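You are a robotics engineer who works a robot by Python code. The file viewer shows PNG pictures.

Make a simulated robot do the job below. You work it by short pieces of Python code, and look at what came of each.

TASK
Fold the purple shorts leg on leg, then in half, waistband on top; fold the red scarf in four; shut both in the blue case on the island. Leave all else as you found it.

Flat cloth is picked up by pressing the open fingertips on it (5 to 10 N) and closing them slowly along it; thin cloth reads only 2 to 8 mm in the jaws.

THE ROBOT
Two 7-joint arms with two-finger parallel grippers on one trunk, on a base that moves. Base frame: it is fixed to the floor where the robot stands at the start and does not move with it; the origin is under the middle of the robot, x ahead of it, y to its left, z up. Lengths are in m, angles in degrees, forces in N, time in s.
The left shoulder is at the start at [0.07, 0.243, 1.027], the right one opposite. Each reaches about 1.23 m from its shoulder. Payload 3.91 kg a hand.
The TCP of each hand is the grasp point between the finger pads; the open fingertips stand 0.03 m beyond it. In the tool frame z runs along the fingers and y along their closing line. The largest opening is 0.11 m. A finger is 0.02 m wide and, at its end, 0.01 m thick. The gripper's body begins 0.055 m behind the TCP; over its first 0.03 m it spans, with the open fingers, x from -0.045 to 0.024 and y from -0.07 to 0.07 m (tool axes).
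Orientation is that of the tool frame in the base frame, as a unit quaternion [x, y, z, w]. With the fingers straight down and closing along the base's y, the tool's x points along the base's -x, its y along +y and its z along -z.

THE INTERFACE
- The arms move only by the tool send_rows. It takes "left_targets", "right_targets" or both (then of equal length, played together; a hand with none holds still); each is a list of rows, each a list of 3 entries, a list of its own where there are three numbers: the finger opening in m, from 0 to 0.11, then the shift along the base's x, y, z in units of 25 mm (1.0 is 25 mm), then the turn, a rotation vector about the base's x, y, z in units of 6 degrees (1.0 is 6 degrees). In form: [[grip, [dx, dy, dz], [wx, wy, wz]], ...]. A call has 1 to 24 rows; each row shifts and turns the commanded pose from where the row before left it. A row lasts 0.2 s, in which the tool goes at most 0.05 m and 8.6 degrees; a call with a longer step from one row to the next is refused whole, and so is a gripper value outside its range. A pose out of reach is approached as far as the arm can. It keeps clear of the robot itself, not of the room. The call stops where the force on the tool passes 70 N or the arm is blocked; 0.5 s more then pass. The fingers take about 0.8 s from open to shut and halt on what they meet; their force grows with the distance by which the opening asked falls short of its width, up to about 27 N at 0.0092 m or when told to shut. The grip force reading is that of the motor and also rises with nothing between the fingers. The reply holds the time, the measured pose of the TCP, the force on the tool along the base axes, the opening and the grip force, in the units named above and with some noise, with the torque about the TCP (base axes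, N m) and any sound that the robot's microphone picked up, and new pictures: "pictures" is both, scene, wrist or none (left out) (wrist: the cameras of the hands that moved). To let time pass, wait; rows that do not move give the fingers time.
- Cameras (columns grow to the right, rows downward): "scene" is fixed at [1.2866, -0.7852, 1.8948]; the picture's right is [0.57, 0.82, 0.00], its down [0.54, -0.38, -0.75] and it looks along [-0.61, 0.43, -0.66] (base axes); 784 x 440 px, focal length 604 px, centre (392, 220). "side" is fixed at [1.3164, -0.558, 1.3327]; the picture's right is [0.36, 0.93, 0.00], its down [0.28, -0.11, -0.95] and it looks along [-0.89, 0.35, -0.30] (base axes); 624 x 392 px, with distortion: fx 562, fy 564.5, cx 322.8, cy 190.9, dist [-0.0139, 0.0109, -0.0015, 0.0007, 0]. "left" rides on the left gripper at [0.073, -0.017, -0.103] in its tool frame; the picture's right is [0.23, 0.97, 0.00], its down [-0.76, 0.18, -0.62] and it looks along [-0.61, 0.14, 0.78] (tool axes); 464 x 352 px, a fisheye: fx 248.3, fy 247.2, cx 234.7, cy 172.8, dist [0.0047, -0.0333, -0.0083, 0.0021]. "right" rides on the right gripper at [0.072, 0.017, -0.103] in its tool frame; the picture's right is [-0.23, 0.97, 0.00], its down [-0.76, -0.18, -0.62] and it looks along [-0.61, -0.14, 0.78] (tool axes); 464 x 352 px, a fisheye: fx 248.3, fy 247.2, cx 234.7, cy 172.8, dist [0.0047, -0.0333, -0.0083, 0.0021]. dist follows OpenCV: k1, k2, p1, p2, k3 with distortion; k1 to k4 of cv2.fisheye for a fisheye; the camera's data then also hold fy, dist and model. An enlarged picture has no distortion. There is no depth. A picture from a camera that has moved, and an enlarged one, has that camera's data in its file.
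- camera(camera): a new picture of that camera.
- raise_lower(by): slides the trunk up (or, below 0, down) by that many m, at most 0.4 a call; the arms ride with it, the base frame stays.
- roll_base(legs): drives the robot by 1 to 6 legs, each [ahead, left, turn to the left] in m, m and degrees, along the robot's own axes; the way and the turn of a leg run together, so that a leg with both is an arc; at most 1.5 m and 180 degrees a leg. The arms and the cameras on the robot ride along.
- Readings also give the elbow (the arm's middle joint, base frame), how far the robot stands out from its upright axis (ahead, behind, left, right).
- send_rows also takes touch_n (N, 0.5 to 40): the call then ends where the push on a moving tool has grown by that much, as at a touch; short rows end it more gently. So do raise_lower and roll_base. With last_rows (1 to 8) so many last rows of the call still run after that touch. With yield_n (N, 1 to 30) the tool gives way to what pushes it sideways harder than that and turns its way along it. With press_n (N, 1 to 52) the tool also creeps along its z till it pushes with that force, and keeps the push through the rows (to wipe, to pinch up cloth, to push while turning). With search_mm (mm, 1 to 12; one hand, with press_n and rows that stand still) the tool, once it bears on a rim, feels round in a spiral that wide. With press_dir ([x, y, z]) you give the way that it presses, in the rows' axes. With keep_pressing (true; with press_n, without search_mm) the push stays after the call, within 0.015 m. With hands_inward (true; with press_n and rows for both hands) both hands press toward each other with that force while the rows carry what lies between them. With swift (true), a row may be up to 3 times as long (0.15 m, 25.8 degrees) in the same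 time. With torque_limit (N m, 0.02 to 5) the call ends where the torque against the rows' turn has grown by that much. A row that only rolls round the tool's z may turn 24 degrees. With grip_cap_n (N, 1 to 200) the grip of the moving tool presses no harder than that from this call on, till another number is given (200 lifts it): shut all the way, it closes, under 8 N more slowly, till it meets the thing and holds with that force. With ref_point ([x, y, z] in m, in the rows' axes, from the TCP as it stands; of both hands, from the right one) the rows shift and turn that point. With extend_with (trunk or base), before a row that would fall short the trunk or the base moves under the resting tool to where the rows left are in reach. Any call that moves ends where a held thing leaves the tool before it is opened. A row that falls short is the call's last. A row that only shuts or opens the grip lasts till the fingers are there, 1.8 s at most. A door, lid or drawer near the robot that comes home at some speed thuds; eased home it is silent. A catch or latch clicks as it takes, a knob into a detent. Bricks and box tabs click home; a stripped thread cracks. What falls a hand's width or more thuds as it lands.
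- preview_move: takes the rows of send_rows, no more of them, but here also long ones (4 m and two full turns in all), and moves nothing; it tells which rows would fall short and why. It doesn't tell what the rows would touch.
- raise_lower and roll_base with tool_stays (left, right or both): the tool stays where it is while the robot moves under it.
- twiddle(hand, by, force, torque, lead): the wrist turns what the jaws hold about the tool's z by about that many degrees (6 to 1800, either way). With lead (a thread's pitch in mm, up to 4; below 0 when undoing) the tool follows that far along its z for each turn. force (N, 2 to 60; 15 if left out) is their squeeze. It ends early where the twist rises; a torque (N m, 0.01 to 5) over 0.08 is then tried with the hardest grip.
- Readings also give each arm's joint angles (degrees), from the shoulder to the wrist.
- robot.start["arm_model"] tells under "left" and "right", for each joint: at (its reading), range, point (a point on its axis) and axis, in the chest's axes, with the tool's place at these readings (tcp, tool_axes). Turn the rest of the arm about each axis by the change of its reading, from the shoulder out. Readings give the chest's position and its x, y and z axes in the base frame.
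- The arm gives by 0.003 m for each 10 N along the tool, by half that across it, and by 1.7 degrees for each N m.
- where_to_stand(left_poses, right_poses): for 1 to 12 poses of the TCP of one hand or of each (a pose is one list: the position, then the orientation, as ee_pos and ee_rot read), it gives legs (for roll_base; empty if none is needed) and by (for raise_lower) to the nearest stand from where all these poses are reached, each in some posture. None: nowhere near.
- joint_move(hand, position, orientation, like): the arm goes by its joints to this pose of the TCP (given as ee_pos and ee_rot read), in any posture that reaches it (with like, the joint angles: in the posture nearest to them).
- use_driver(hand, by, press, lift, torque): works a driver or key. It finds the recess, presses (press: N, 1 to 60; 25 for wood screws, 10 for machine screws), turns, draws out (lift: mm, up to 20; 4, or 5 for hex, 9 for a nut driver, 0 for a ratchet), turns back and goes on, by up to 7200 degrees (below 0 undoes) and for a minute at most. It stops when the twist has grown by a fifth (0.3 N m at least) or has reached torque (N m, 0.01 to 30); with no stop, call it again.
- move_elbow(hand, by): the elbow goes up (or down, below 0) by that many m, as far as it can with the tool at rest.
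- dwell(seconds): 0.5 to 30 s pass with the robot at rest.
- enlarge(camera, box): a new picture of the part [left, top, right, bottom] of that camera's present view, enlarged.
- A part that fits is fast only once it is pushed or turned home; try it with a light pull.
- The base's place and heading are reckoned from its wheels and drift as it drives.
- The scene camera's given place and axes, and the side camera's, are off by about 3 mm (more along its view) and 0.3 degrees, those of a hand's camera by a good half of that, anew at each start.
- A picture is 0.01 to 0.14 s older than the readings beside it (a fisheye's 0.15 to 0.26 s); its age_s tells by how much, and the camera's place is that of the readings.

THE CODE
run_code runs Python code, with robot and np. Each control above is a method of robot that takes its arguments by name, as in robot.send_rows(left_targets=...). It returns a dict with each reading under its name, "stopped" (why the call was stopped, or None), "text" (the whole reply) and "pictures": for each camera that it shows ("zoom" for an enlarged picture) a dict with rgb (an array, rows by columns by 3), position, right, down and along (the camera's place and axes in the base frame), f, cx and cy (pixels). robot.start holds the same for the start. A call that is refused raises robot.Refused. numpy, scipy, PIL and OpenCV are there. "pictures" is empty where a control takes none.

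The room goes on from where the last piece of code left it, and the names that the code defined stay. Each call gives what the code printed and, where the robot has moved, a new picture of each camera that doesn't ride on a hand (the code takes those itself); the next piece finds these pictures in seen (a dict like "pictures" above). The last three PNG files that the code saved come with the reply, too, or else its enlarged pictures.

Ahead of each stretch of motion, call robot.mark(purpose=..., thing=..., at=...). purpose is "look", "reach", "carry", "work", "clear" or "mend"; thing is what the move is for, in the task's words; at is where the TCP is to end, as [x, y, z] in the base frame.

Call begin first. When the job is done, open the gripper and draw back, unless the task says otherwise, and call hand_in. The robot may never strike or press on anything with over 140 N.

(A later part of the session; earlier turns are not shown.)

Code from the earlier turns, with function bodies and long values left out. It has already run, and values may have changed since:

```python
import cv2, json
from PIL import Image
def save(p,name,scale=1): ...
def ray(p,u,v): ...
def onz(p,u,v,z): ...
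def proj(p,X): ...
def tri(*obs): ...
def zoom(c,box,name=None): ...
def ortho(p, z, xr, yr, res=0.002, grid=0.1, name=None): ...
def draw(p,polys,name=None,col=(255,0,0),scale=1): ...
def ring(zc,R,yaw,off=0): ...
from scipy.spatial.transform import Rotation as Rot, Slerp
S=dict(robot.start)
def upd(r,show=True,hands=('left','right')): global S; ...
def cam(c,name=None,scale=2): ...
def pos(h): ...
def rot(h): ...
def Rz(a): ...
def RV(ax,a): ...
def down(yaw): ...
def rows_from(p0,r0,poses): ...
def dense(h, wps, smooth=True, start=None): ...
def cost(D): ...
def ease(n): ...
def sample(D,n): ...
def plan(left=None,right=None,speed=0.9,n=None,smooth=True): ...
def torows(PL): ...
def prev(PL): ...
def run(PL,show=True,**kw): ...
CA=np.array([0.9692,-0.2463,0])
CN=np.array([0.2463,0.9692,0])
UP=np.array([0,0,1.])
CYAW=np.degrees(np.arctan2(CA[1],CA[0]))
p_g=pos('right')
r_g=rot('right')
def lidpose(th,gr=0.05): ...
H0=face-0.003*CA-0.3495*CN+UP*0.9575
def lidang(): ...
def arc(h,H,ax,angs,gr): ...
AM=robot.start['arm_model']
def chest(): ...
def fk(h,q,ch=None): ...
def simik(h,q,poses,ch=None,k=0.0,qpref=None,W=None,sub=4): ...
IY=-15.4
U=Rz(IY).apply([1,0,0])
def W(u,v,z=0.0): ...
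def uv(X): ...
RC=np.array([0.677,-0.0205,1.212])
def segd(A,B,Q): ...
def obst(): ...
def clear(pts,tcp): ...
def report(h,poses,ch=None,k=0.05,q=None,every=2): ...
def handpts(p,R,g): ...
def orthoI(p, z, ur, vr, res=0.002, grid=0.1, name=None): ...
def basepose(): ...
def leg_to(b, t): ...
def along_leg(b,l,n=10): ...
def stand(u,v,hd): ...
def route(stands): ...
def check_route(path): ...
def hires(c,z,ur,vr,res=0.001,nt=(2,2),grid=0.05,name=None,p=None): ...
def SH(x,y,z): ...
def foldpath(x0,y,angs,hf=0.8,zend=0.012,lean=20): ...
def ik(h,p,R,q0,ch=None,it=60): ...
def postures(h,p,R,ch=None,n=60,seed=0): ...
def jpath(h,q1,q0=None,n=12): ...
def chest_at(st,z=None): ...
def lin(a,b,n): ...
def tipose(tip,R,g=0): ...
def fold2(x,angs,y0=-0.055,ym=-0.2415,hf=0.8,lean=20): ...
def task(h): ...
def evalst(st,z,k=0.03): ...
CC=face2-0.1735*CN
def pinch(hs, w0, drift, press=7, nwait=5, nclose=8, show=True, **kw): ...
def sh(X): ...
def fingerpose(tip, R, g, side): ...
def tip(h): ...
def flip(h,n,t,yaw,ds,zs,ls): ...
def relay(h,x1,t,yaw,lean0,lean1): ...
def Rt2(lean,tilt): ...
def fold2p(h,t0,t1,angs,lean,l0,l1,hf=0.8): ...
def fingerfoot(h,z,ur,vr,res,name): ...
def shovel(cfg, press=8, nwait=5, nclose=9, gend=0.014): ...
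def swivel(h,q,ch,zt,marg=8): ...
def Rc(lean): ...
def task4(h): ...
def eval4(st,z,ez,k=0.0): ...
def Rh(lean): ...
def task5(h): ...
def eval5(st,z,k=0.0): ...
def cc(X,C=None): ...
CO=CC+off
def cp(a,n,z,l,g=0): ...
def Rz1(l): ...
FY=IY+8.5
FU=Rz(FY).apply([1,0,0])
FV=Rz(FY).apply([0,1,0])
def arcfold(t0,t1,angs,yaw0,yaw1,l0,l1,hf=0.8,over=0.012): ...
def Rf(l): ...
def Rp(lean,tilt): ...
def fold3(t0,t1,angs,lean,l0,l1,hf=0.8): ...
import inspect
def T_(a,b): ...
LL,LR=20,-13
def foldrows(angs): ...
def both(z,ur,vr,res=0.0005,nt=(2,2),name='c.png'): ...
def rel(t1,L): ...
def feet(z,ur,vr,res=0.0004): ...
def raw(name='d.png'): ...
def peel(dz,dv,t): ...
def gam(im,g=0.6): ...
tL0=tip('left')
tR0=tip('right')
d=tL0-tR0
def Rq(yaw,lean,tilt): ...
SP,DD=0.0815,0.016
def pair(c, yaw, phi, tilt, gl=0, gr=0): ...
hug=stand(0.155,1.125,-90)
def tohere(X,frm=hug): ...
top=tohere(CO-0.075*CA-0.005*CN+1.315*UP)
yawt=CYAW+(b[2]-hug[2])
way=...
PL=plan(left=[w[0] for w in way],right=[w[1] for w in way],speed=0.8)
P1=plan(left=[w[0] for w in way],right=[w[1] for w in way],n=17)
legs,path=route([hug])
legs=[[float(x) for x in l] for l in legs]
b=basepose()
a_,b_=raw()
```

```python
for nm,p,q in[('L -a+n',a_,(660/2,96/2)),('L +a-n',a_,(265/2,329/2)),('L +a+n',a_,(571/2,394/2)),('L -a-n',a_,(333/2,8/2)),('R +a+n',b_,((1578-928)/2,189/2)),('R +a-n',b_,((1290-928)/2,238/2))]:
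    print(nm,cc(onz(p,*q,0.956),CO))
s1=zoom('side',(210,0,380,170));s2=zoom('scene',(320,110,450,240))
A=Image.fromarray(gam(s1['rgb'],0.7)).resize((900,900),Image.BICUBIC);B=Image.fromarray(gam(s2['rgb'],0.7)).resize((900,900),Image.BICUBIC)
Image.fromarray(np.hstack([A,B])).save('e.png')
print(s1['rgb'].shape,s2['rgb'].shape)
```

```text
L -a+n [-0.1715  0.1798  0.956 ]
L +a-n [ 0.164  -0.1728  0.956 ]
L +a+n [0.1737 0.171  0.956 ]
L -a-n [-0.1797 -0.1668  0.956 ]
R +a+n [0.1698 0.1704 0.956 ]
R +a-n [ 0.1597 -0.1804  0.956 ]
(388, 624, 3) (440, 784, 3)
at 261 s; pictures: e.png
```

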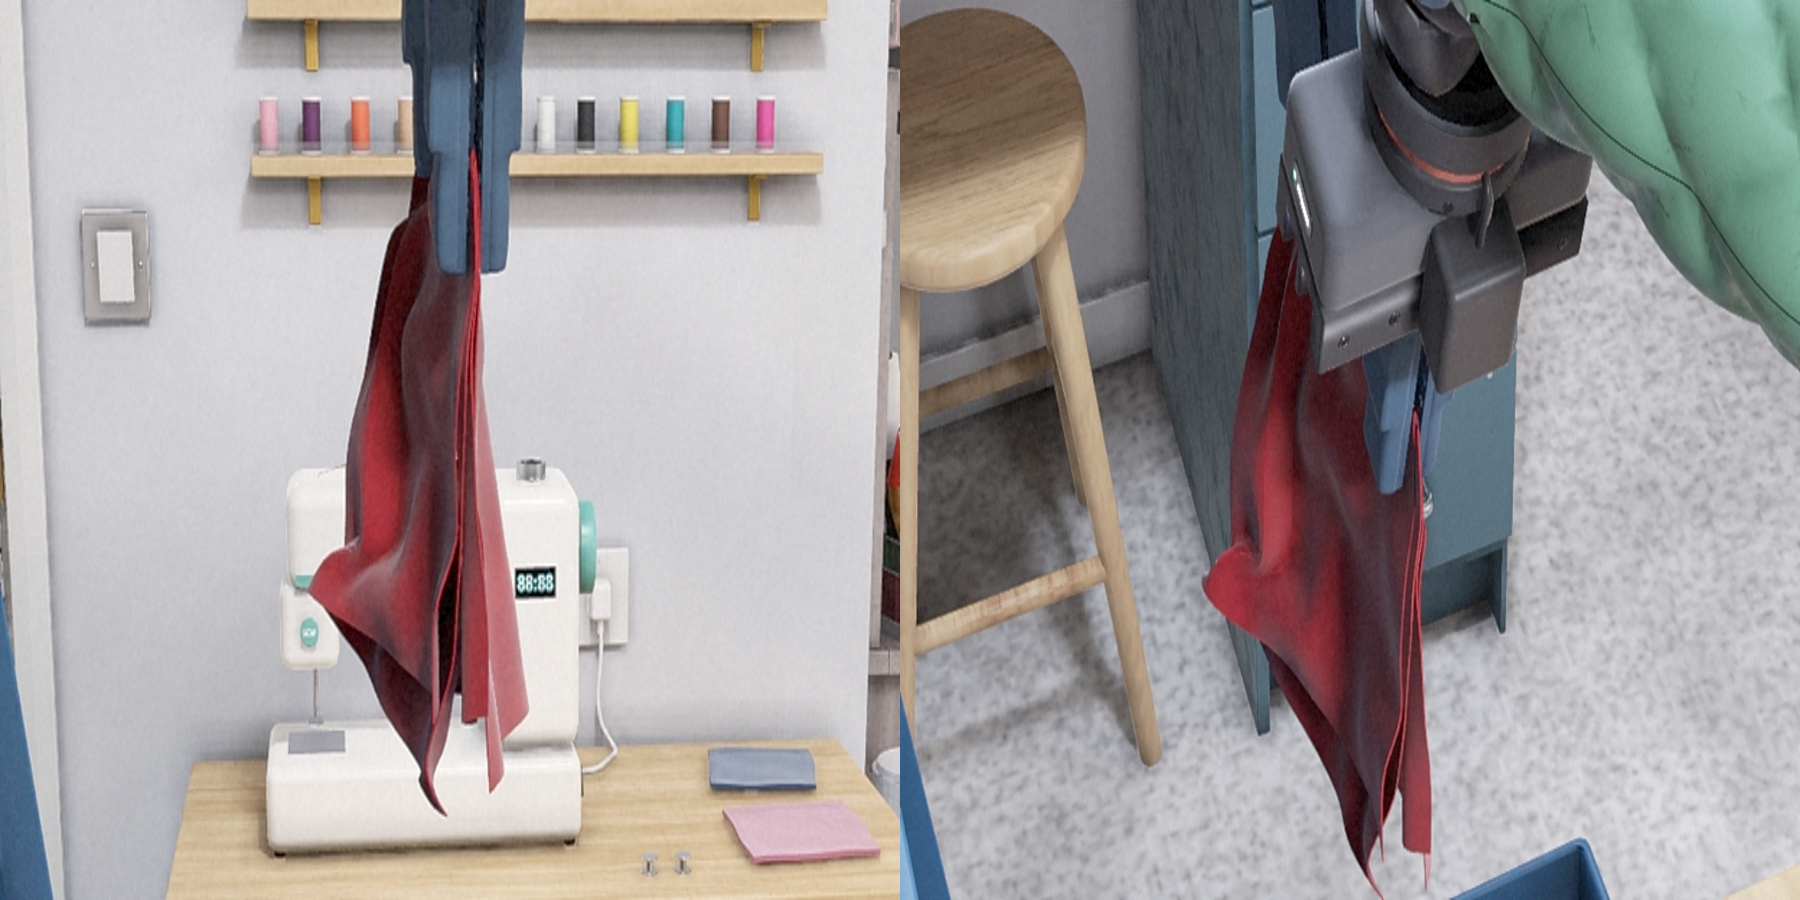

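```python
CO=CO-0.004*CA
s1=zoom('side',(215,240,435,380),'a.png');s2=zoom('scene',(310,240,500,400),'b.png')
# sweep: photo-consistency between scene and side on the purple top
def samp(p,X):
    q=proj(p,X).astype(np.float32);g_=p['rgb'].astype(np.float32)[...,1];g_=cv2.GaussianBlur(g_,(0,0),1.2)
    return cv2.remap(g_,q[...,0],q[...,1],cv2.INTER_LINEAR)
for a0,n0 in[(-0.09,0.06),(0.0,0.06),(-0.09,-0.02),(0,-0.02),(-0.05,-0.07),(0.08,0.03)]:
    aa,nn=np.meshgrid(np.linspace(a0-0.04,a0+0.04,40),np.linspace(n0-0.04,n0+0.04,40));sc=[]
    zs=np.arange(0.895,0.945,0.002)
    for z in zs:
        X=CC+aa[...,None]*CA+nn[...,None]*CN+z*UP;i1=samp(s1,X);i2=samp(s2,X)
        i1=i1-cv2.GaussianBlur(i1,(0,0),8);i2=i2-cv2.GaussianBlur(i2,(0,0),8)
        sc.append(np.corrcoef(i1.ravel(),i2.ravel())[0,1])
    print(a0,n0,zs[np.argmax(sc)].round(3),round(max(sc),2))
```

```text
-0.09 0.06 0.909 0.87
0.0 0.06 0.909 0.85
-0.09 -0.02 0.907 0.43
0 -0.02 0.917 0.9
-0.05 -0.07 0.907 0.68
0.08 0.03 0.909 0.53
at 261 s; pictures: a.png, b.png
```

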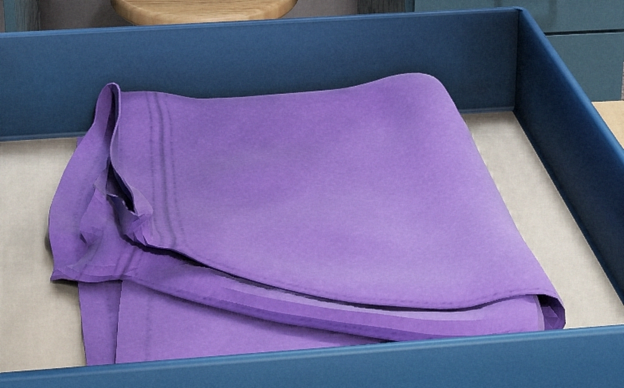

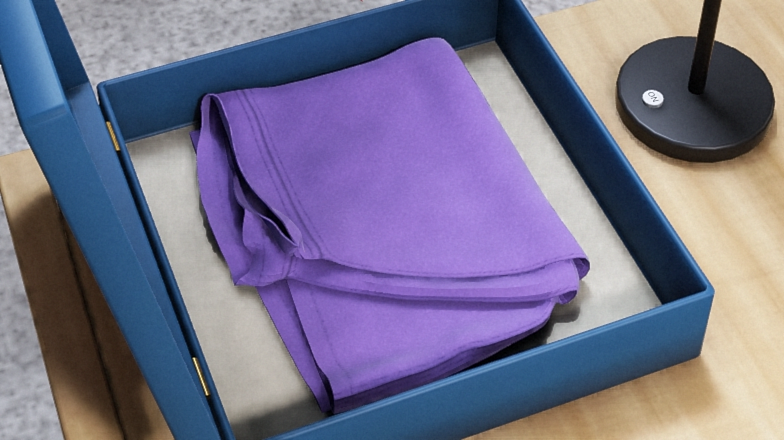

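```python
RC_true=RC.copy();OB0=obst()
off=CO-CC
OB={k:(Q+off,r_) for k,(Q,r_) in OB0.items()}
YC=CYAW-1.0
def cpair(n,z,phi,tilt,g=0,a=-0.078): return pair(CO+a*CA+n*CN+z*UP,YC,phi,tilt,g,g)
down1=[cpair(-0.045,1.20,90,0),cpair(-0.062,1.075,90,0)]
PD=plan(left=[w[0] for w in down1],right=[w[1] for w in down1],speed=0.8)
lay=[cpair(-0.060,1.045,88,1),cpair(-0.048,1.022,80,4),cpair(-0.028,1.002,68,7),cpair(-0.004,0.982,54,10),cpair(0.020,0.962,38,12),cpair(0.042,0.943,22,13),cpair(0.058,0.929,8,13),cpair(0.065,0.923,0,13)]
relz=[cpair(0.065,0.923,0,13,0.016),cpair(0.068,0.923,0,12,0.018),cpair(0.080,0.923,0,9,0.018),cpair(0.096,0.923,0,5,0.018),cpair(0.110,0.926,0,1,0.020),cpair(0.116,0.940,0,0,0.024),cpair(0.10,0.975,0,0,0.03),cpair(0.07,1.01,0,0,0.03)]
for i,h in enumerate(('left','right')):
    print(h);report(h,PD[h]+[w[i] for w in lay+relz],k=0,every=2)
print(prev({h:PD[h]+[w[i] for w in lay] for i,h in enumerate(('left','right'))})['text'])
```

```text
left
0 [ 90.  30. -81.  88. -80.  82. -32.] elb [0.64 0.56 1.41] err 0.0 0.0 {'ring': np.float64(0.236), 'lid': np.float64(0.184)}
2 [ 87.  29. -83.  85. -82.  79. -35.] elb [0.63 0.55 1.38] err 0.0 0.0 {'ring': np.float64(0.23), 'lid': np.float64(0.15)}
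4 [ 83.  28. -84.  82. -85.  75. -39.] elb [0.62 0.55 1.34] err 0.0 0.0 {'ring': np.float64(0.212), 'lid': np.float64(0.12)}
6 [ 79.  27. -86.  79. -87.  72. -41.] elb [0.61 0.55 1.31] err 0.0 0.0 {'ring': np.float64(0.2), 'lid': np.float64(0.097)}
8 [ 77.  27. -87.  78. -89.  69. -42.] elb [0.61 0.56 1.29] err 0.0 0.0 {'ring': np.float64(0.191), 'lid': np.float64(0.088)}
10 [ 74.  30. -89.  84. -97.  62. -38.] elb [0.63 0.57 1.27] err 0.0 0.0 {'ring': np.float64(0.168), 'lid': np.float64(0.115)}
12 [  72.   32.  -92.   92. -106.   56.  -31.] elb [0.66 0.59 1.25] err 0.0 0.0 {'ring': np.float64(0.134), 'lid': np.float64(0.156)}
14 [  70.   34.  -93.   96. -112.   55.  -27.] elb [0.67 0.6  1.24] err 0.0 0.0 {'ring': np.float64(0.111), 'lid': np.float64(0.186)}
16 [  70.   34.  -93.   97. -112.   55.  -26.] elb [0.67 0.6  1.24] err 0.0 0.0 {'ring': np.float64(0.107), 'lid': np.float64(0.192)}
18 [  70.   34.  -93.   97. -108.   57.  -27.] elb [0.67 0.6  1.24] err 0.0 0.0 {'ring': np.float64(0.106), 'lid': np.float64(0.2)}
20 [  70.   34.  -93.   98. -100.   61.  -28.] elb [0.67 0.6  1.24] err 0.0 0.0 {'ring': np.float64(0.104), 'lid': np.float64(0.218)}
22 [ 73.  35. -91.  98. -97.  64. -28.] elb [0.68 0.6  1.26] err 0.0 0.0 {'ring': np.float64(0.11), 'lid': np.float64(0.217)}
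23 [ 75.  34. -89.  95. -94.  66. -30.] elb [0.67 0.59 1.28] err 0.0 0.0 {'ring': np.float64(0.132), 'lid': np.float64(0.194)}
right
0 [ 107.   32. -103.   87.  112.  -76.  -38.] elb [-0.34  0.57  1.54] err 0.0 0.0 {'ring': np.float64(0.241), 'lid': np.float64(0.192)}
2 [ 103.   31. -105.   86.  110.  -73.  -39.] elb [-0.33  0.56  1.5 ] err 0.0 0.0 {'ring': np.float64(0.237), 'lid': np.float64(0.156)}
4 [  98.   30. -106.   83.  107.  -68.  -40.] elb [-0.32  0.55  1.47] err 0.0 0.0 {'ring': np.float64(0.212), 'lid': np.float64(0.127)}
6 [  94.   28. -108.   80.  105.  -65.  -42.] elb [-0.31  0.54  1.43] err 0.0 0.0 {'ring': np.float64(0.194), 'lid': np.float64(0.103)}
8 [  92.   28. -109.   80.  103.  -62.  -42.] elb [-0.31  0.54  1.41] err 0.0 0.0 {'ring': np.float64(0.181), 'lid': np.float64(0.095)}
10 [  91.   30. -112.   88.   93.  -53.  -34.] elb [-0.33  0.55  1.4 ] err 0.0 0.0 {'ring': np.float64(0.151), 'lid': np.float64(0.127)}
12 [  90.   32. -116.   96.   81.  -47.  -23.] elb [-0.35  0.56  1.39] err 0.0 0.0 {'ring': np.float64(0.109), 'lid': np.float64(0.174)}
14 [  89.   33. -118.  100.   73.  -45.  -16.] elb [-0.36  0.56  1.38] err 0.0 0.0 {'ring': np.float64(0.081), 'lid': np.float64(0.206)}
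16 [  88.   34. -118.  101.   72.  -45.  -15.] elb [-0.36  0.56  1.38] err 0.0 0.0 {'ring': np.float64(0.077), 'lid': np.float64(0.211)}
18 [  88.   34. -118.  101.   77.  -46.  -18.] elb [-0.36  0.57  1.38] err 0.0 0.0 {'ring': np.float64(0.076), 'lid': np.float64(0.22)}
20 [  88.   34. -117.  101.   87.  -50.  -23.] elb [-0.36  0.57  1.38] err 0.0 0.0 {'ring': np.float64(0.076), 'lid': np.float64(0.237)}
22 [  91.   35. -116.  102.   91.  -53.  -25.] elb [-0.37  0.57  1.4 ] err 0.0 0.0 {'ring': np.float64(0.086), 'lid': np.float64(0.235)}
23 [  93.   34. -114.   99.   95.  -56.  -28.] elb [-0.36  0.57  1.42] err 0.0 0.0 {'ring': np.float64(0.11), 'lid': np.float64(0.213)}
n 16 every row is in reach
every row is in reach
at 261 s; pictures: scene, side
```

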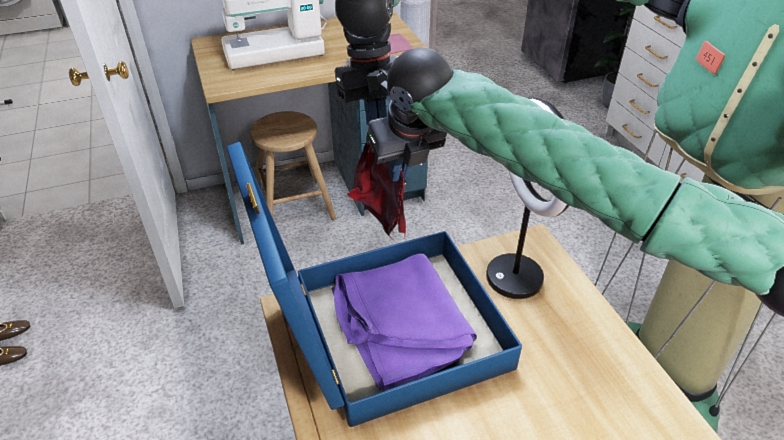

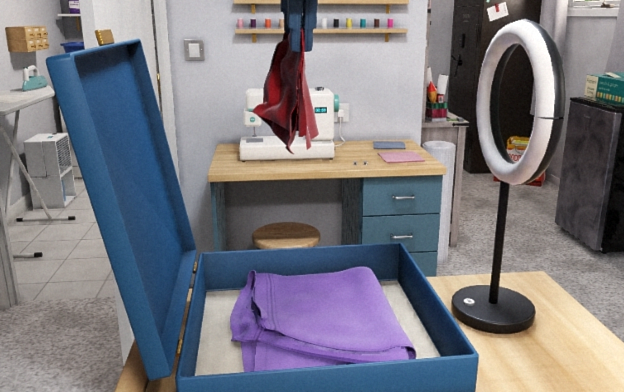

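```python
way=[cpair(-0.055,1.20,90,0),cpair(-0.082,1.10,90,0),cpair(-0.078,1.068,90,0)]
PD=plan(left=[w[0] for w in way],right=[w[1] for w in way],n=9)
lay=[cpair(-0.069,1.054,88,1),cpair(-0.056,1.040,83,3),cpair(-0.041,1.026,76,5),cpair(-0.025,1.012,68,7),cpair(-0.008,0.997,58,9),cpair(0.009,0.982,47,11),cpair(0.026,0.966,35,12),cpair(0.042,0.950,23,13),cpair(0.056,0.936,11,13),cpair(0.066,0.927,3,13),cpair(0.070,0.923,0,13)]
PL={h:PD[h]+[w[i] for w in lay] for i,h in enumerate(('left','right'))}
print(prev(PL)['text'])
robot.mark(purpose="carry",thing="red scarf",at=[float(x) for x in PL['right'][-1][0]])
run(PL)
raw();
s1=zoom('side',(215,240,435,380));s2=zoom('scene',(310,240,500,400))
Image.fromarray(np.hstack([np.array(Image.fromarray(s1['rgb']).resize((900,560),Image.BICUBIC)),np.array(Image.fromarray(s2['rgb']).resize((998,560),Image.BICUBIC))])).save('e.png')
```

```text
n 20 every row is in reach
every row is in reach
t 265.6 stopped: None
  left [0.6542, -0.2445, 0.9507] [0.148, 0.967, -0.087, -0.188] F [0.0, -1.0, 0.1] w 0.0037 g 19.2 elb [1.206, -0.1, 1.246] q [70.0, 35.0, -93.2, 98.7, -112.7, 54.4, -25.0]
  right [0.5626, -0.2034, 0.9509] [0.118, 0.98, -0.125, 0.098] F [1.2, 0.1, 0.7] w 0.0019 g 26.6 elb [0.194, 0.135, 1.381] q [89.0, 33.8, -118.7, 102.3, 70.9, -45.4, -13.7]
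  > left joints allow a turn about the tool's z of: [150.0, -240.0]
  > right joints allow a turn about the tool's z of: [200.0, -160.0]
at 266 s; pictures: scene, side, d.png, e.png
```

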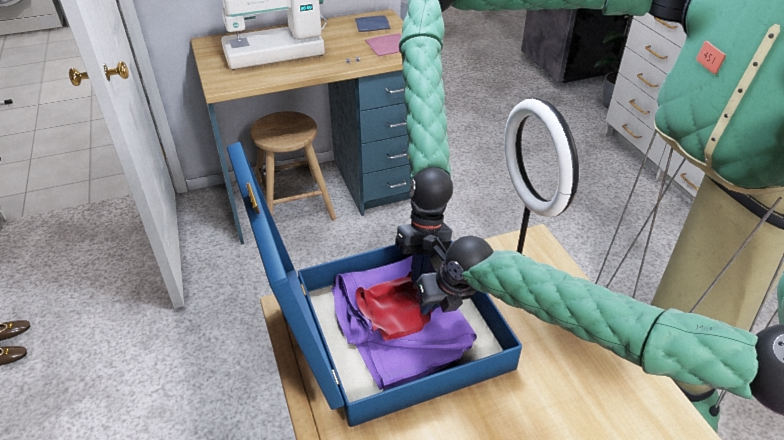

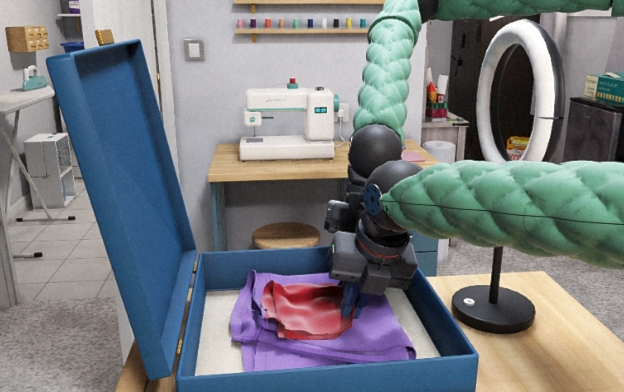

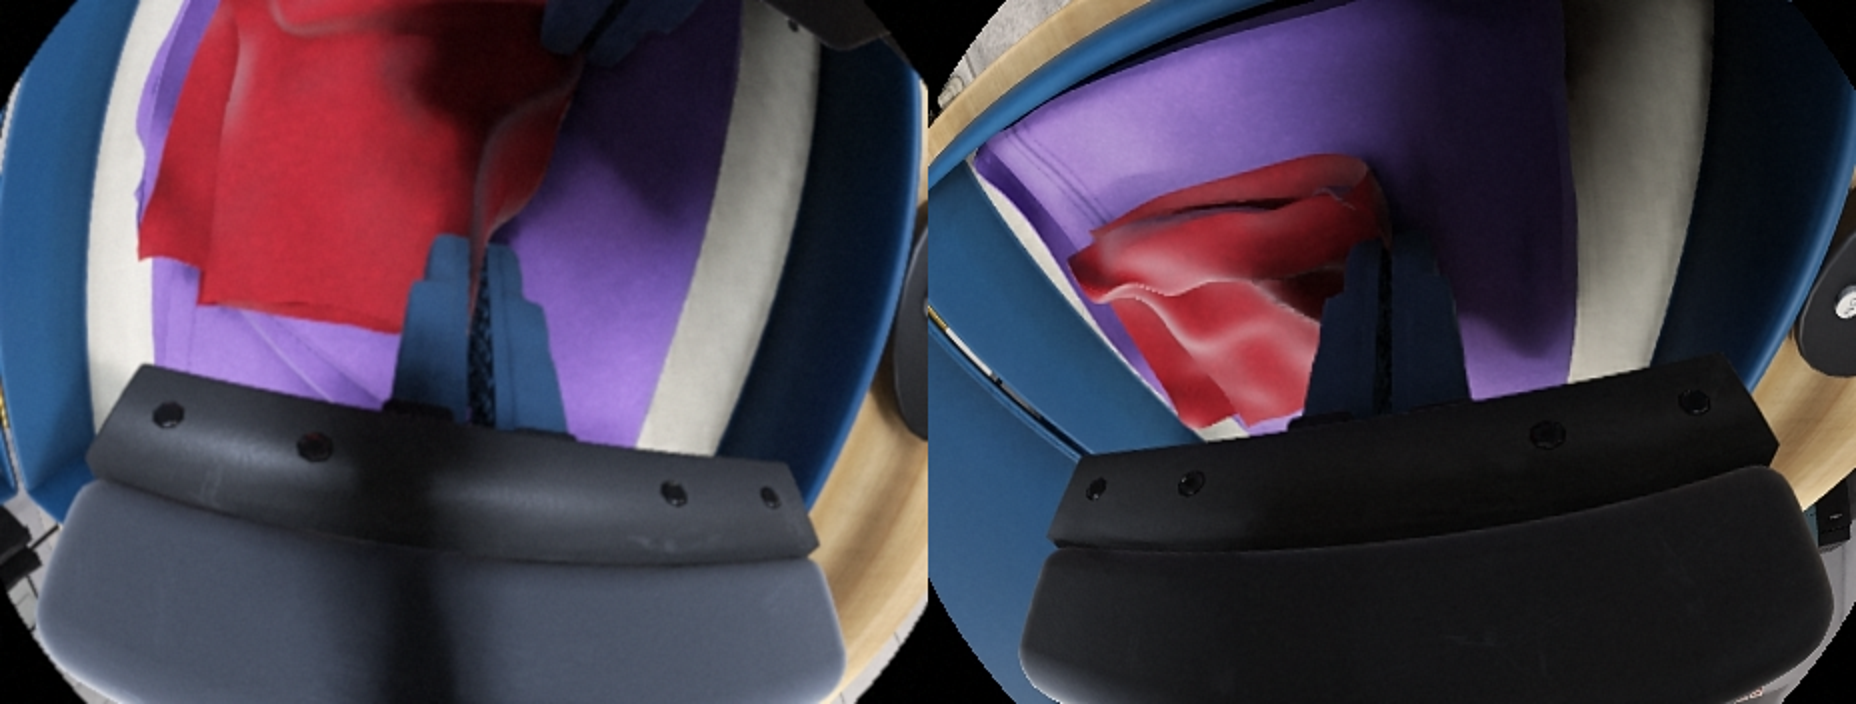

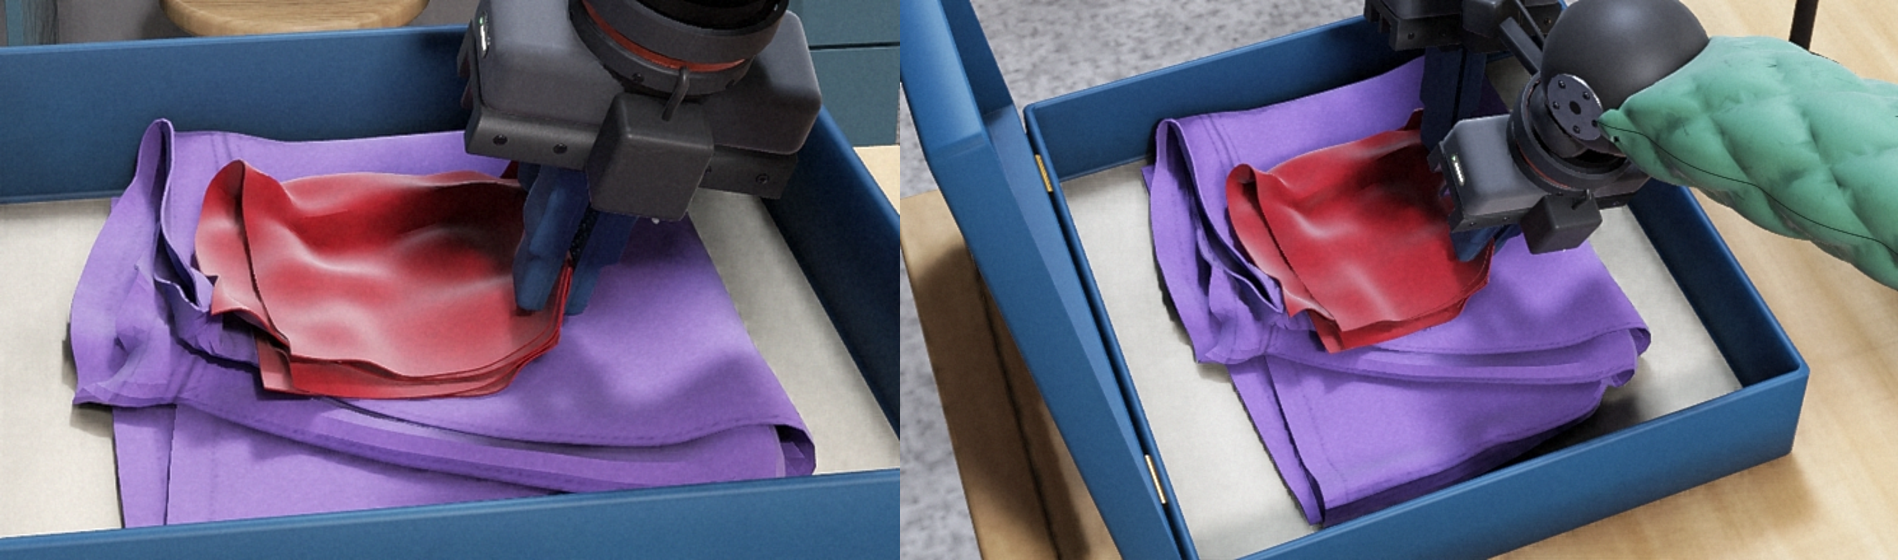

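```python
relz=[cpair(0.070,0.923,0,13,0.016),cpair(0.071,0.923,0,13,0.018),cpair(0.076,0.923,0,11,0.018),cpair(0.088,0.923,0,8,0.018),cpair(0.102,0.924,0,5,0.018),cpair(0.114,0.928,0,2,0.020),cpair(0.119,0.944,0,0,0.022),cpair(0.112,0.975,0,0,0.03),cpair(0.092,1.010,0,0,0.04),cpair(0.072,1.040,0,0,0.04),cpair(0.064,1.052,0,0,0.04)]
PL={h:[w[i] for w in relz] for i,h in enumerate(('left','right'))}
robot.mark(purpose="clear",thing="red scarf",at=[float(x) for x in PL['right'][-1][0]])
run(PL)
raw();
def fixedzoom(name='e.png'):
    s1=zoom('side',(215,240,435,380));s2=zoom('scene',(310,240,500,400))
    Image.fromarray(np.hstack([np.array(Image.fromarray(s1['rgb']).resize((900,560),Image.BICUBIC)),np.array(Image.fromarray(s2['rgb']).resize((998,560),Image.BICUBIC))])).save(name);return s1,s2
s1,s2=fixedzoom()
both(0.915,(0.02,0.28),(0.14,0.42))
```

```text
t 269.2 stopped: None
  left [0.6507, -0.2571, 1.0795] [0.132, 0.977, 0.023, -0.169] F [0.9, -1.2, 0.2] w 0.0397 g 0.0 elb [1.194, -0.119, 1.307] q [77.6, 34.2, -88.0, 97.0, -91.8, 68.8, -29.7]
  right [0.5604, -0.2147, 1.0809] [0.132, 0.985, -0.016, 0.111] F [0.3, 0.7, 0.2] w 0.0398 g 0.0 elb [0.187, 0.143, 1.44] q [95.9, 35.0, -112.2, 100.8, 96.9, -58.7, -27.5]
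  > left joints allow a turn about the tool's z of: [140.0, -200.0]
  > right joints allow a turn about the tool's z of: [210.0, -140.0]
at 269 s; pictures: scene, side, d.png, e.png, c.png
```

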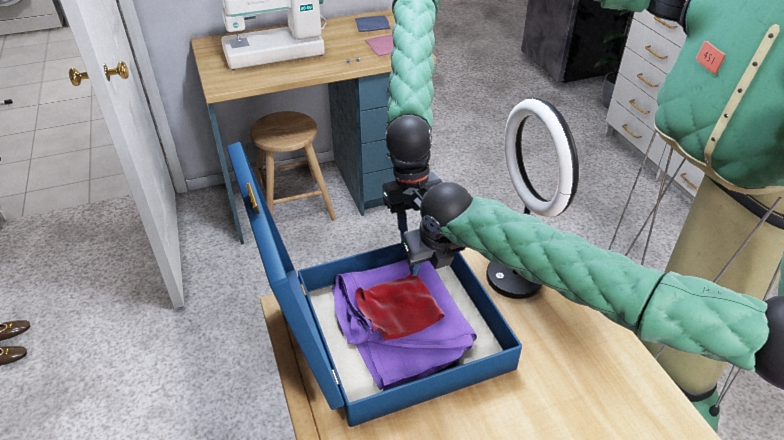

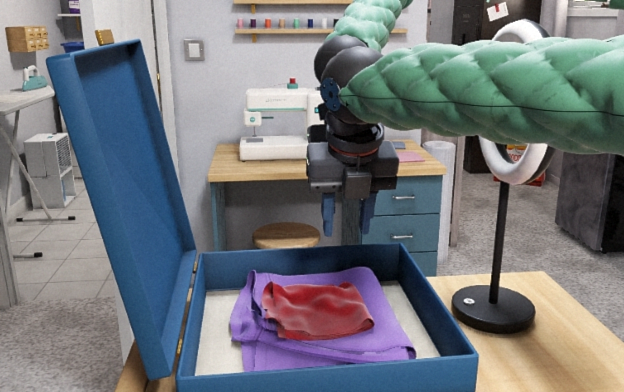

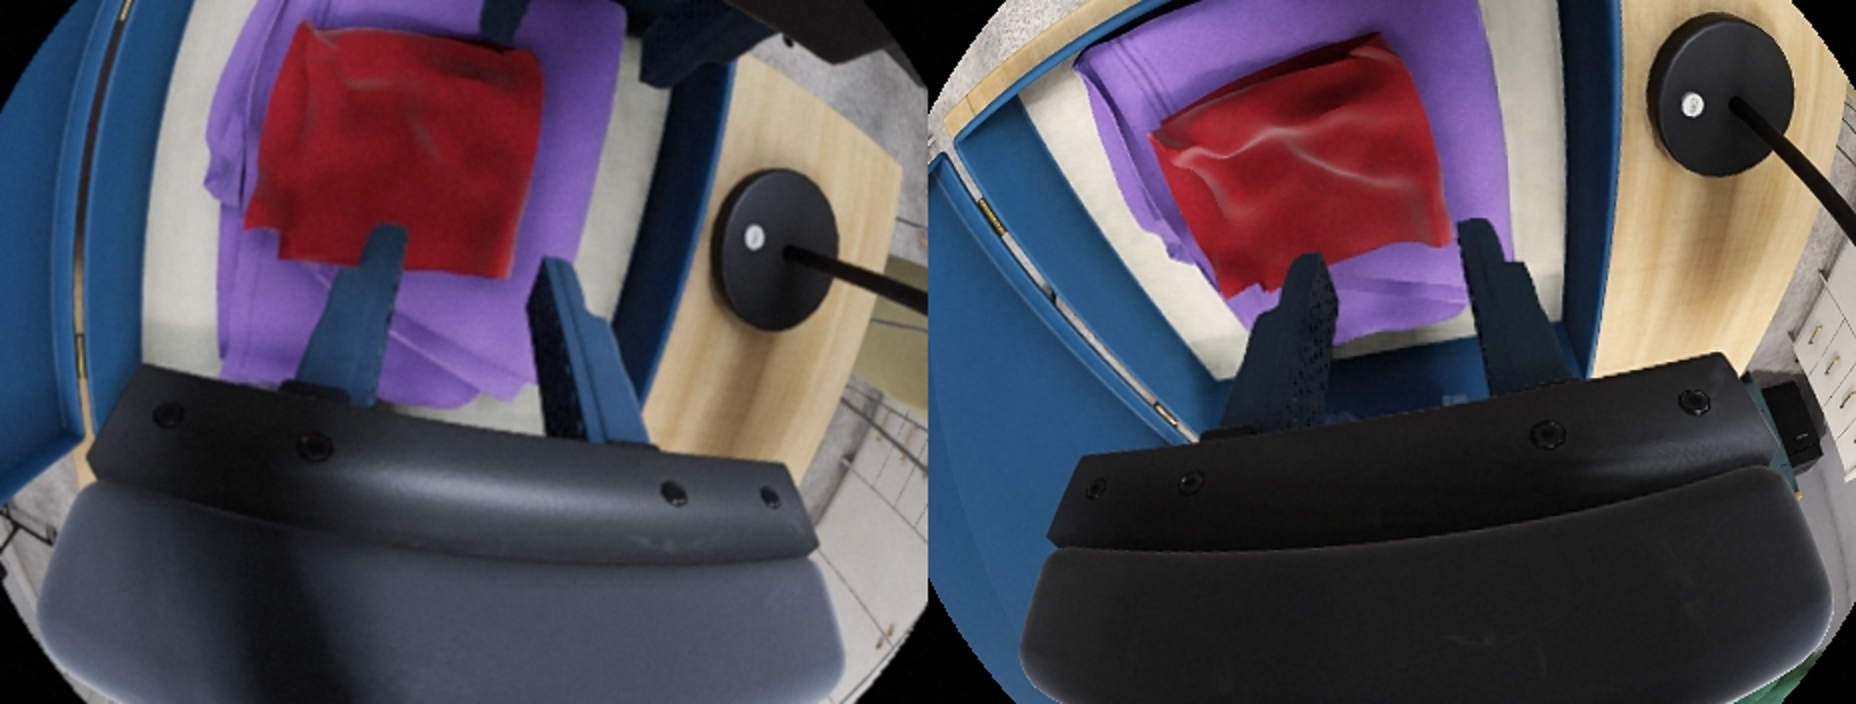

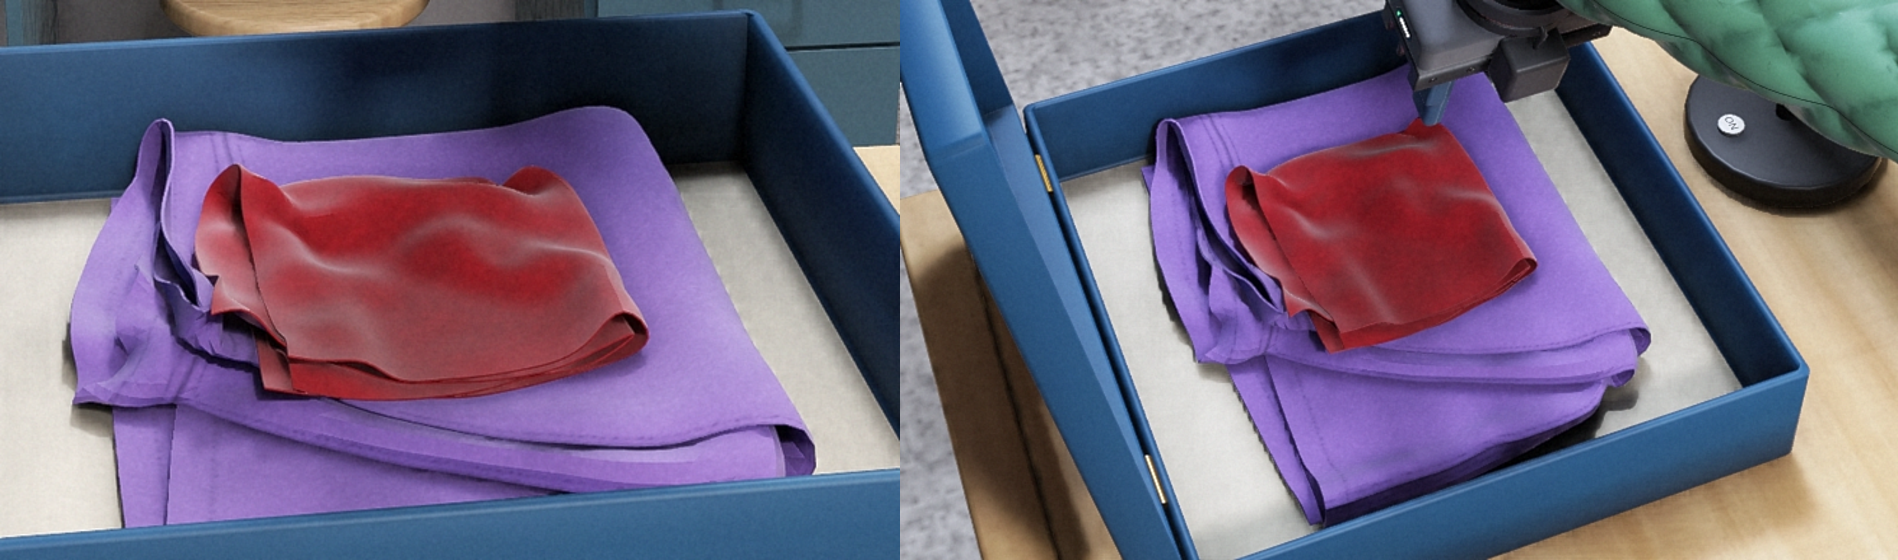

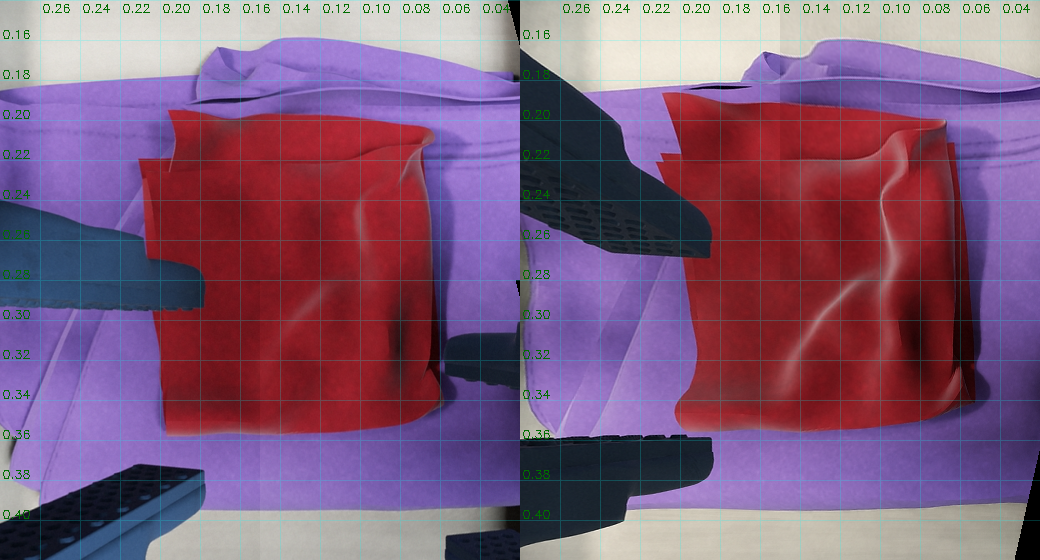

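```python
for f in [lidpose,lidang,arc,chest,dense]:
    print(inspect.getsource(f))
print(tri((s1,236*624/900,165*388/560),(s2,(1240-900)*784/998,167*440/560)))
print(H0,p_g,r_g.as_quat(),RC,uv(RC))
print(np.array(AM['right']['range']),np.array(AM['left']['range']))
for k in('left_ee_pos','left_ee_rot','left_joint angles','right_ee_pos','right_ee_rot','right_joint angles','chest position'): print(k,robot.start[k])
b=basepose();print(b,S['chest position'])
```

```text
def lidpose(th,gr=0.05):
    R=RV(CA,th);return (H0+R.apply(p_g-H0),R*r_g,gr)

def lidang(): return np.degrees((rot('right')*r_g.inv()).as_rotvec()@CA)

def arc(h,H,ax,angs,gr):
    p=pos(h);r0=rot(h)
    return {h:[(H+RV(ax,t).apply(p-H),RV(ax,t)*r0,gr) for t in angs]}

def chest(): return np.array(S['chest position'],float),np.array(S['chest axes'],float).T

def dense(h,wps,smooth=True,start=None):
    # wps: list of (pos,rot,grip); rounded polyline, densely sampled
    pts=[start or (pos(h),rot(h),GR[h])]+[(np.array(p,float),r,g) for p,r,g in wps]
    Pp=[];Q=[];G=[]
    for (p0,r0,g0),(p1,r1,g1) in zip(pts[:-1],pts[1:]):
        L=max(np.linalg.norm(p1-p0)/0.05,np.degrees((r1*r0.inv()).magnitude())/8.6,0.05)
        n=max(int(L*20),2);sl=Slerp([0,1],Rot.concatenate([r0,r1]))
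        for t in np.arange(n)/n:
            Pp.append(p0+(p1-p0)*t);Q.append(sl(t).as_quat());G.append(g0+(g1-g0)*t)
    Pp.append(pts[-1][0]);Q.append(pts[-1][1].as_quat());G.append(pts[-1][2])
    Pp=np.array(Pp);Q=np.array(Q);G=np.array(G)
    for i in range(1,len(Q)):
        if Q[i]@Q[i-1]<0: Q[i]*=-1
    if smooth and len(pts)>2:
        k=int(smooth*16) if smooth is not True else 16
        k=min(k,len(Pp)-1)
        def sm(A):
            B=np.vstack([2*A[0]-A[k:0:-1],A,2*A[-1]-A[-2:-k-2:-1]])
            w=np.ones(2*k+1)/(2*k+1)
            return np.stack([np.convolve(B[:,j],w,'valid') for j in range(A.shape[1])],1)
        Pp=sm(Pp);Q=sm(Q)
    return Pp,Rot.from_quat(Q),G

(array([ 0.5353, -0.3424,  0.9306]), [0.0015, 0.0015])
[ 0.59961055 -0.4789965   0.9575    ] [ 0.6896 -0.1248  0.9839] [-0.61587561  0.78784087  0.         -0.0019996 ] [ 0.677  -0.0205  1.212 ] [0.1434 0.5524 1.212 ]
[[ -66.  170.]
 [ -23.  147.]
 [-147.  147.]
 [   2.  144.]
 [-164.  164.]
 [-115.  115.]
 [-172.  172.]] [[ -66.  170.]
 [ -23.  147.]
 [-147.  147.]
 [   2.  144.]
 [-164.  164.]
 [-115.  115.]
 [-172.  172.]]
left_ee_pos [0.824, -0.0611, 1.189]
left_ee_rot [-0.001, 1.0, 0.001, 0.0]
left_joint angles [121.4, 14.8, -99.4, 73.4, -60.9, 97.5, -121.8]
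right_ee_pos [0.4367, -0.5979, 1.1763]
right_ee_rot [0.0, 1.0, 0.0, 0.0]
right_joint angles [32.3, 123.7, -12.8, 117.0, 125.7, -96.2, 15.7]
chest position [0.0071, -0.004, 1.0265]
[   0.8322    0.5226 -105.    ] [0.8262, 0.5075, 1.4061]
at 269 s; pictures: none, as the robot has not moved
```

```python
b=basepose()
def rel2w(p,R,bp): return Rz(bp[2]).apply(p)+np.array([bp[0],bp[1],0]),Rz(bp[2])*R
def chest_at(bp):
    c,A=chest();Rr=Rz(bp[2]-b[2]);return Rr.apply(c-np.array([b[0],b[1],0]))+np.array([bp[0],bp[1],0]),Rr.as_matrix()@A
pO,RO,_=lidpose(102.2)
pre=pO-RO.apply([0,0,0.15])+0.07*UP;print(pre,uv(pre))
pc,Rc=rel2w(pre,RO,b);print(uv(pc))
Rmid=Slerp([0,1],Rot.concatenate([rot('right'),Rc]))
wR=[(pos('right')+0.09*UP-0.06*U,Rmid(0.1),0.05),(W(-0.22,0.38,1.30),Rmid(0.45),0.07),(pc,Rc,0.09)]
pl,Rl=rel2w(np.array([0.50,0.33,1.27]),down(75),b)
wL=[(pos('left')+0.08*UP+0.07*U,rot('left'),0.04),(W(0.43,0.44,1.24),Rl,0.04),(pl,Rl,0.04)]
PL=plan(left=wL,right=wR,speed=0.9);print(prev(PL)['text'])
sim={h:report(h,PL[h],k=0,every=3) for h in PL}
qR=sim['right'][-1][0];qL=sim['left'][-1][0]
def check2(path,qs):
    arms={h:fk(h,qs[h]) for h in qs}
    for bb in path[1::2]:
        T=lambda X:Rz(bb[2]-b[2]).apply(X-np.array([b[0],b[1],0]))+np.array([bb[0],bb[1],0])
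        q=uv([bb[0],bb[1],0]);d=np.hypot(max(-q[0],q[0]-1.21,0),max(-q[1],q[1]-0.709,0))
        print(q[:2].round(2),round(bb[2]-IY),'gap',round(d-0.3,2),[float(min(clear(T(a[2]),T(a[0])).values())) for a in arms.values()],'elb',[T(a[2][3]).round(2).tolist() for a in arms.values()],'rtip',uv(T(arms['right'][0]))[:2].round(2))
legs,path=route([stand(-0.14,1.14,-62),stand(-0.45,0.85,-22),np.array([0.,0.,0.])]);print(legs)
check2(path,{'left':qL,'right':qR})
OBs=OB;OB=OB0
ch=chest_at(np.zeros(3))
poses=[(pre+(pO-pre)*s,RO,0) for s in(0.3,0.6,1)]+[lidpose(t) for t in np.linspace(102.2,0,18)[1:]]
report('right',poses,ch=ch,k=0,q=qR,every=2);OB=OBs
```

```text
[ 0.5384346  -0.72113195  1.34788236] [ 0.1959 -0.1598  1.3479]
[-0.5685  0.5738  1.3479]
n 20 every row is in reach
every row is in reach
0 [ 78.  34. -88.  96. -91.  69. -31.] elb [0.67 0.59 1.3 ] err 0.0 0.0 {'ring': np.float64(0.145), 'lid': np.float64(0.198)}
3 [ 81.  39. -86.  99. -87.  73. -33.] elb [0.71 0.61 1.34] err 0.0 0.0 {'ring': np.float64(0.162), 'lid': np.float64(0.212)}
6 [ 84.  46. -86. 106. -87.  80. -36.] elb [0.76 0.64 1.37] err 0.0 0.0 {'ring': np.float64(0.148), 'lid': np.float64(0.254)}
9 [ 88.  52. -87. 112. -87.  86. -41.] elb [0.8  0.69 1.39] err 0.0 0.0 {'ring': np.float64(0.149), 'lid': np.float64(0.306)}
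12 [ 91.  59. -88. 120. -88.  92. -45.] elb [0.84 0.74 1.41] err 0.0 0.0 {'ring': np.float64(0.166), 'lid': np.float64(0.372)}
15 [ 92.  67. -87. 129. -87.  93. -43.] elb [0.88 0.8  1.41] err 0.0 0.0 {'ring': np.float64(0.174), 'lid': np.float64(0.456)}
18 [ 93.  74. -86. 138. -84.  94. -41.] elb [0.91 0.87 1.42] err 0.0 0.0 {'ring': np.float64(0.203), 'lid': np.float64(0.536)}
19 [ 94.  76. -86. 139. -84.  95. -41.] elb [0.91 0.88 1.42] err 0.0 0.0 {'ring': np.float64(0.209), 'lid': np.float64(0.547)}
0 [  96.   37. -111.  101.   98.  -58.  -29.] elb [-0.38  0.58  1.44] err 0.0 0.0 {'ring': np.float64(0.126), 'lid': np.float64(0.22)}
3 [  98.   49. -106.  105.  107.  -58.  -38.] elb [-0.47  0.65  1.45] err 0.0 0.0 {'ring': np.float64(0.146), 'lid': np.float64(0.248)}
6 [ 96.  63. -99. 107. 120. -56. -53.] elb [-0.56  0.76  1.43] err 0.0 0.0 {'ring': np.float64(0.196), 'lid': np.float64(0.317)}
9 [ 93.  75. -93. 105. 138. -59. -69.] elb [-0.6   0.86  1.42] err 0.0 0.0 {'ring': np.float64(0.288), 'lid': np.float64(0.414)}
12 [ 89.  87. -91. 104. 158. -63. -86.] elb [-0.63  0.96  1.41] err 0.0 0.0 {'ring': np.float64(0.377), 'lid': np.float64(0.538)}
15 [-17.  74.  26.  99. 159. -78. -81.] elb [-0.61  1.04  1.27] err 0.0 0.0 {'ring': np.float64(0.436), 'lid': np.float64(0.662)}
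18 [-13.  61.  37.  92. 161. -89. -71.] elb [-0.57  1.06  1.16] err 0.0 0.0 {'ring': np.float64(0.436), 'lid': np.float64(0.776)}
19 [-12.  59.  38.  90. 161. -90. -69.] elb [-0.57  1.06  1.15] err 0.0 0.0 {'ring': np.float64(0.436), 'lid': np.float64(0.792)}
[[np.float64(-0.0938), np.float64(-0.2771), np.float64(27.6)], [np.float64(-0.0371), np.float64(-0.4317), np.float64(40.0)], [np.float64(-0.0389), np.float64(-0.4688), np.float64(37.4)]]
[0.09 1.13] -84 gap 0.12 [0.215, 0.444] elb [[1.49, 0.18, 1.42], [0.07, 0.62, 1.15]] rtip [-0.57  0.52]
[0.03 1.14] -79 gap 0.13 [0.226, 0.452] elb [[1.47, 0.28, 1.42], [0.01, 0.57, 1.15]] rtip [-0.57  0.47]
[-0.02  1.15] -73 gap 0.14 [0.24, 0.459] elb [[1.44, 0.37, 1.42], [-0.04, 0.52, 1.15]] rtip [-0.56  0.42]
[-0.08  1.15] -68 gap 0.15 [0.257, 0.465] elb [[1.4, 0.46, 1.42], [-0.09, 0.47, 1.15]] rtip [-0.54  0.37]
[-0.14  1.14] -62 gap 0.15 [0.277, 0.472] elb [[1.36, 0.55, 1.42], [-0.13, 0.41, 1.15]] rtip [-0.52  0.33]
[-0.22  1.1 ] -54 gap 0.15 [0.291, 0.464] elb [[1.27, 0.64, 1.42], [-0.18, 0.3, 1.15]] rtip [-0.48  0.24]
[-0.29  1.05] -46 gap 0.15 [0.306, 0.443] elb [[1.18, 0.72, 1.42], [-0.21, 0.18, 1.15]] rtip [-0.43  0.16]
[-0.35  0.99] -38 gap 0.15 [0.32, 0.363] elb [[1.07, 0.79, 1.42], [-0.22, 0.06, 1.15]] rtip [-0.37  0.09]
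[-0.41  0.92] -30 gap 0.16 [0.331, 0.285] elb [[0.96, 0.84, 1.42], [-0.22, -0.06, 1.15]] rtip [-0.3   0.03]
[-0.45  0.85] -22 gap 0.17 [0.338, 0.21] elb [[0.84, 0.88, 1.42], [-0.21, -0.18, 1.15]] rtip [-0.22 -0.02]
[-0.49  0.76] -15 gap 0.19 [0.328, 0.16] elb [[0.72, 0.89, 1.42], [-0.18, -0.3, 1.15]] rtip [-0.15 -0.07]
[-0.51  0.67] -7 gap 0.21 [0.313, 0.133] elb [[0.6, 0.88, 1.42], [-0.14, -0.41, 1.15]] rtip [-0.07 -0.11]
[-0.53  0.58] 0 gap 0.23 [0.296, 0.138] elb [[0.47, 0.85, 1.42], [-0.09, -0.52, 1.15]] rtip [ 0.02 -0.14]
[-0.53  0.49] 8 gap 0.23 [0.278, 0.158] elb [[0.36, 0.81, 1.42], [-0.02, -0.62, 1.15]] rtip [ 0.11 -0.15]
[-0.51  0.39] 15 gap 0.21 [0.261, 0.165] elb [[0.25, 0.76, 1.42], [0.06, -0.72, 1.15]] rtip [ 0.2  -0.16]
0 [-12.  57.  36.  95. 159. -86. -70.] elb [-0.27 -0.28  1.14] err 0.0 0.0 {'ring': np.float64(0.503), 'lid': np.float64(0.118)}
2 [-10.  55.  29. 104. 156. -77. -72.] elb [-0.27 -0.26  1.11] err 0.0 0.0 {'ring': np.float64(0.503), 'lid': np.float64(0.013)}
4 [-10.  62.  24. 111. 149. -69. -69.] elb [-0.25 -0.29  1.16] err 0.0 0.0 {'ring': np.float64(0.484), 'lid': np.float64(-0.039)}
6 [ -5.  71.  13. 116. 143. -60. -65.] elb [-0.22 -0.31  1.24] err 0.0 0.0 {'ring': np.float64(0.407), 'lid': np.float64(-0.018)}
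8 [ 17.  76. -12. 120. 131. -55. -55.] elb [-0.16 -0.3   1.29] err 0.0 0.0 {'ring': np.float64(0.328), 'lid': np.float64(0.003)}
10 [ 34.  68. -27. 122. 110. -61. -38.] elb [-0.1  -0.26  1.25] err 0.0 0.0 {'ring': np.float64(0.25), 'lid': np.float64(-0.03)}
12 [ 42.  60. -38. 123.  94. -70. -26.] elb [-0.04 -0.2   1.22] err 0.0 0.0 {'ring': np.float64(0.181), 'lid': np.float64(-0.06)}
14 [ 47.  53. -47. 121.  82. -79. -20.] elb [-0.   -0.14  1.19] err 0.0 0.0 {'ring': np.float64(0.127), 'lid': np.float64(-0.061)}
16 [ 50.  46. -55. 117.  72. -87. -16.] elb [ 0.03 -0.09  1.17] err 0.0 0.0 {'ring': np.float64(0.074), 'lid': np.float64(-0.062)}
18 [ 51.  41. -63. 112.  64. -93. -14.] elb [ 0.04 -0.05  1.15] err 0.0 0.0 {'ring': np.float64(0.035), 'lid': np.float64(-0.058)}
19 [ 51.  39. -67. 109.  61. -96. -13.] elb [ 0.05 -0.03  1.14] err 0.0 0.0 {'ring': np.float64(0.021), 'lid': np.float64(-0.063)}
at 269 s; pictures: scene, side
```

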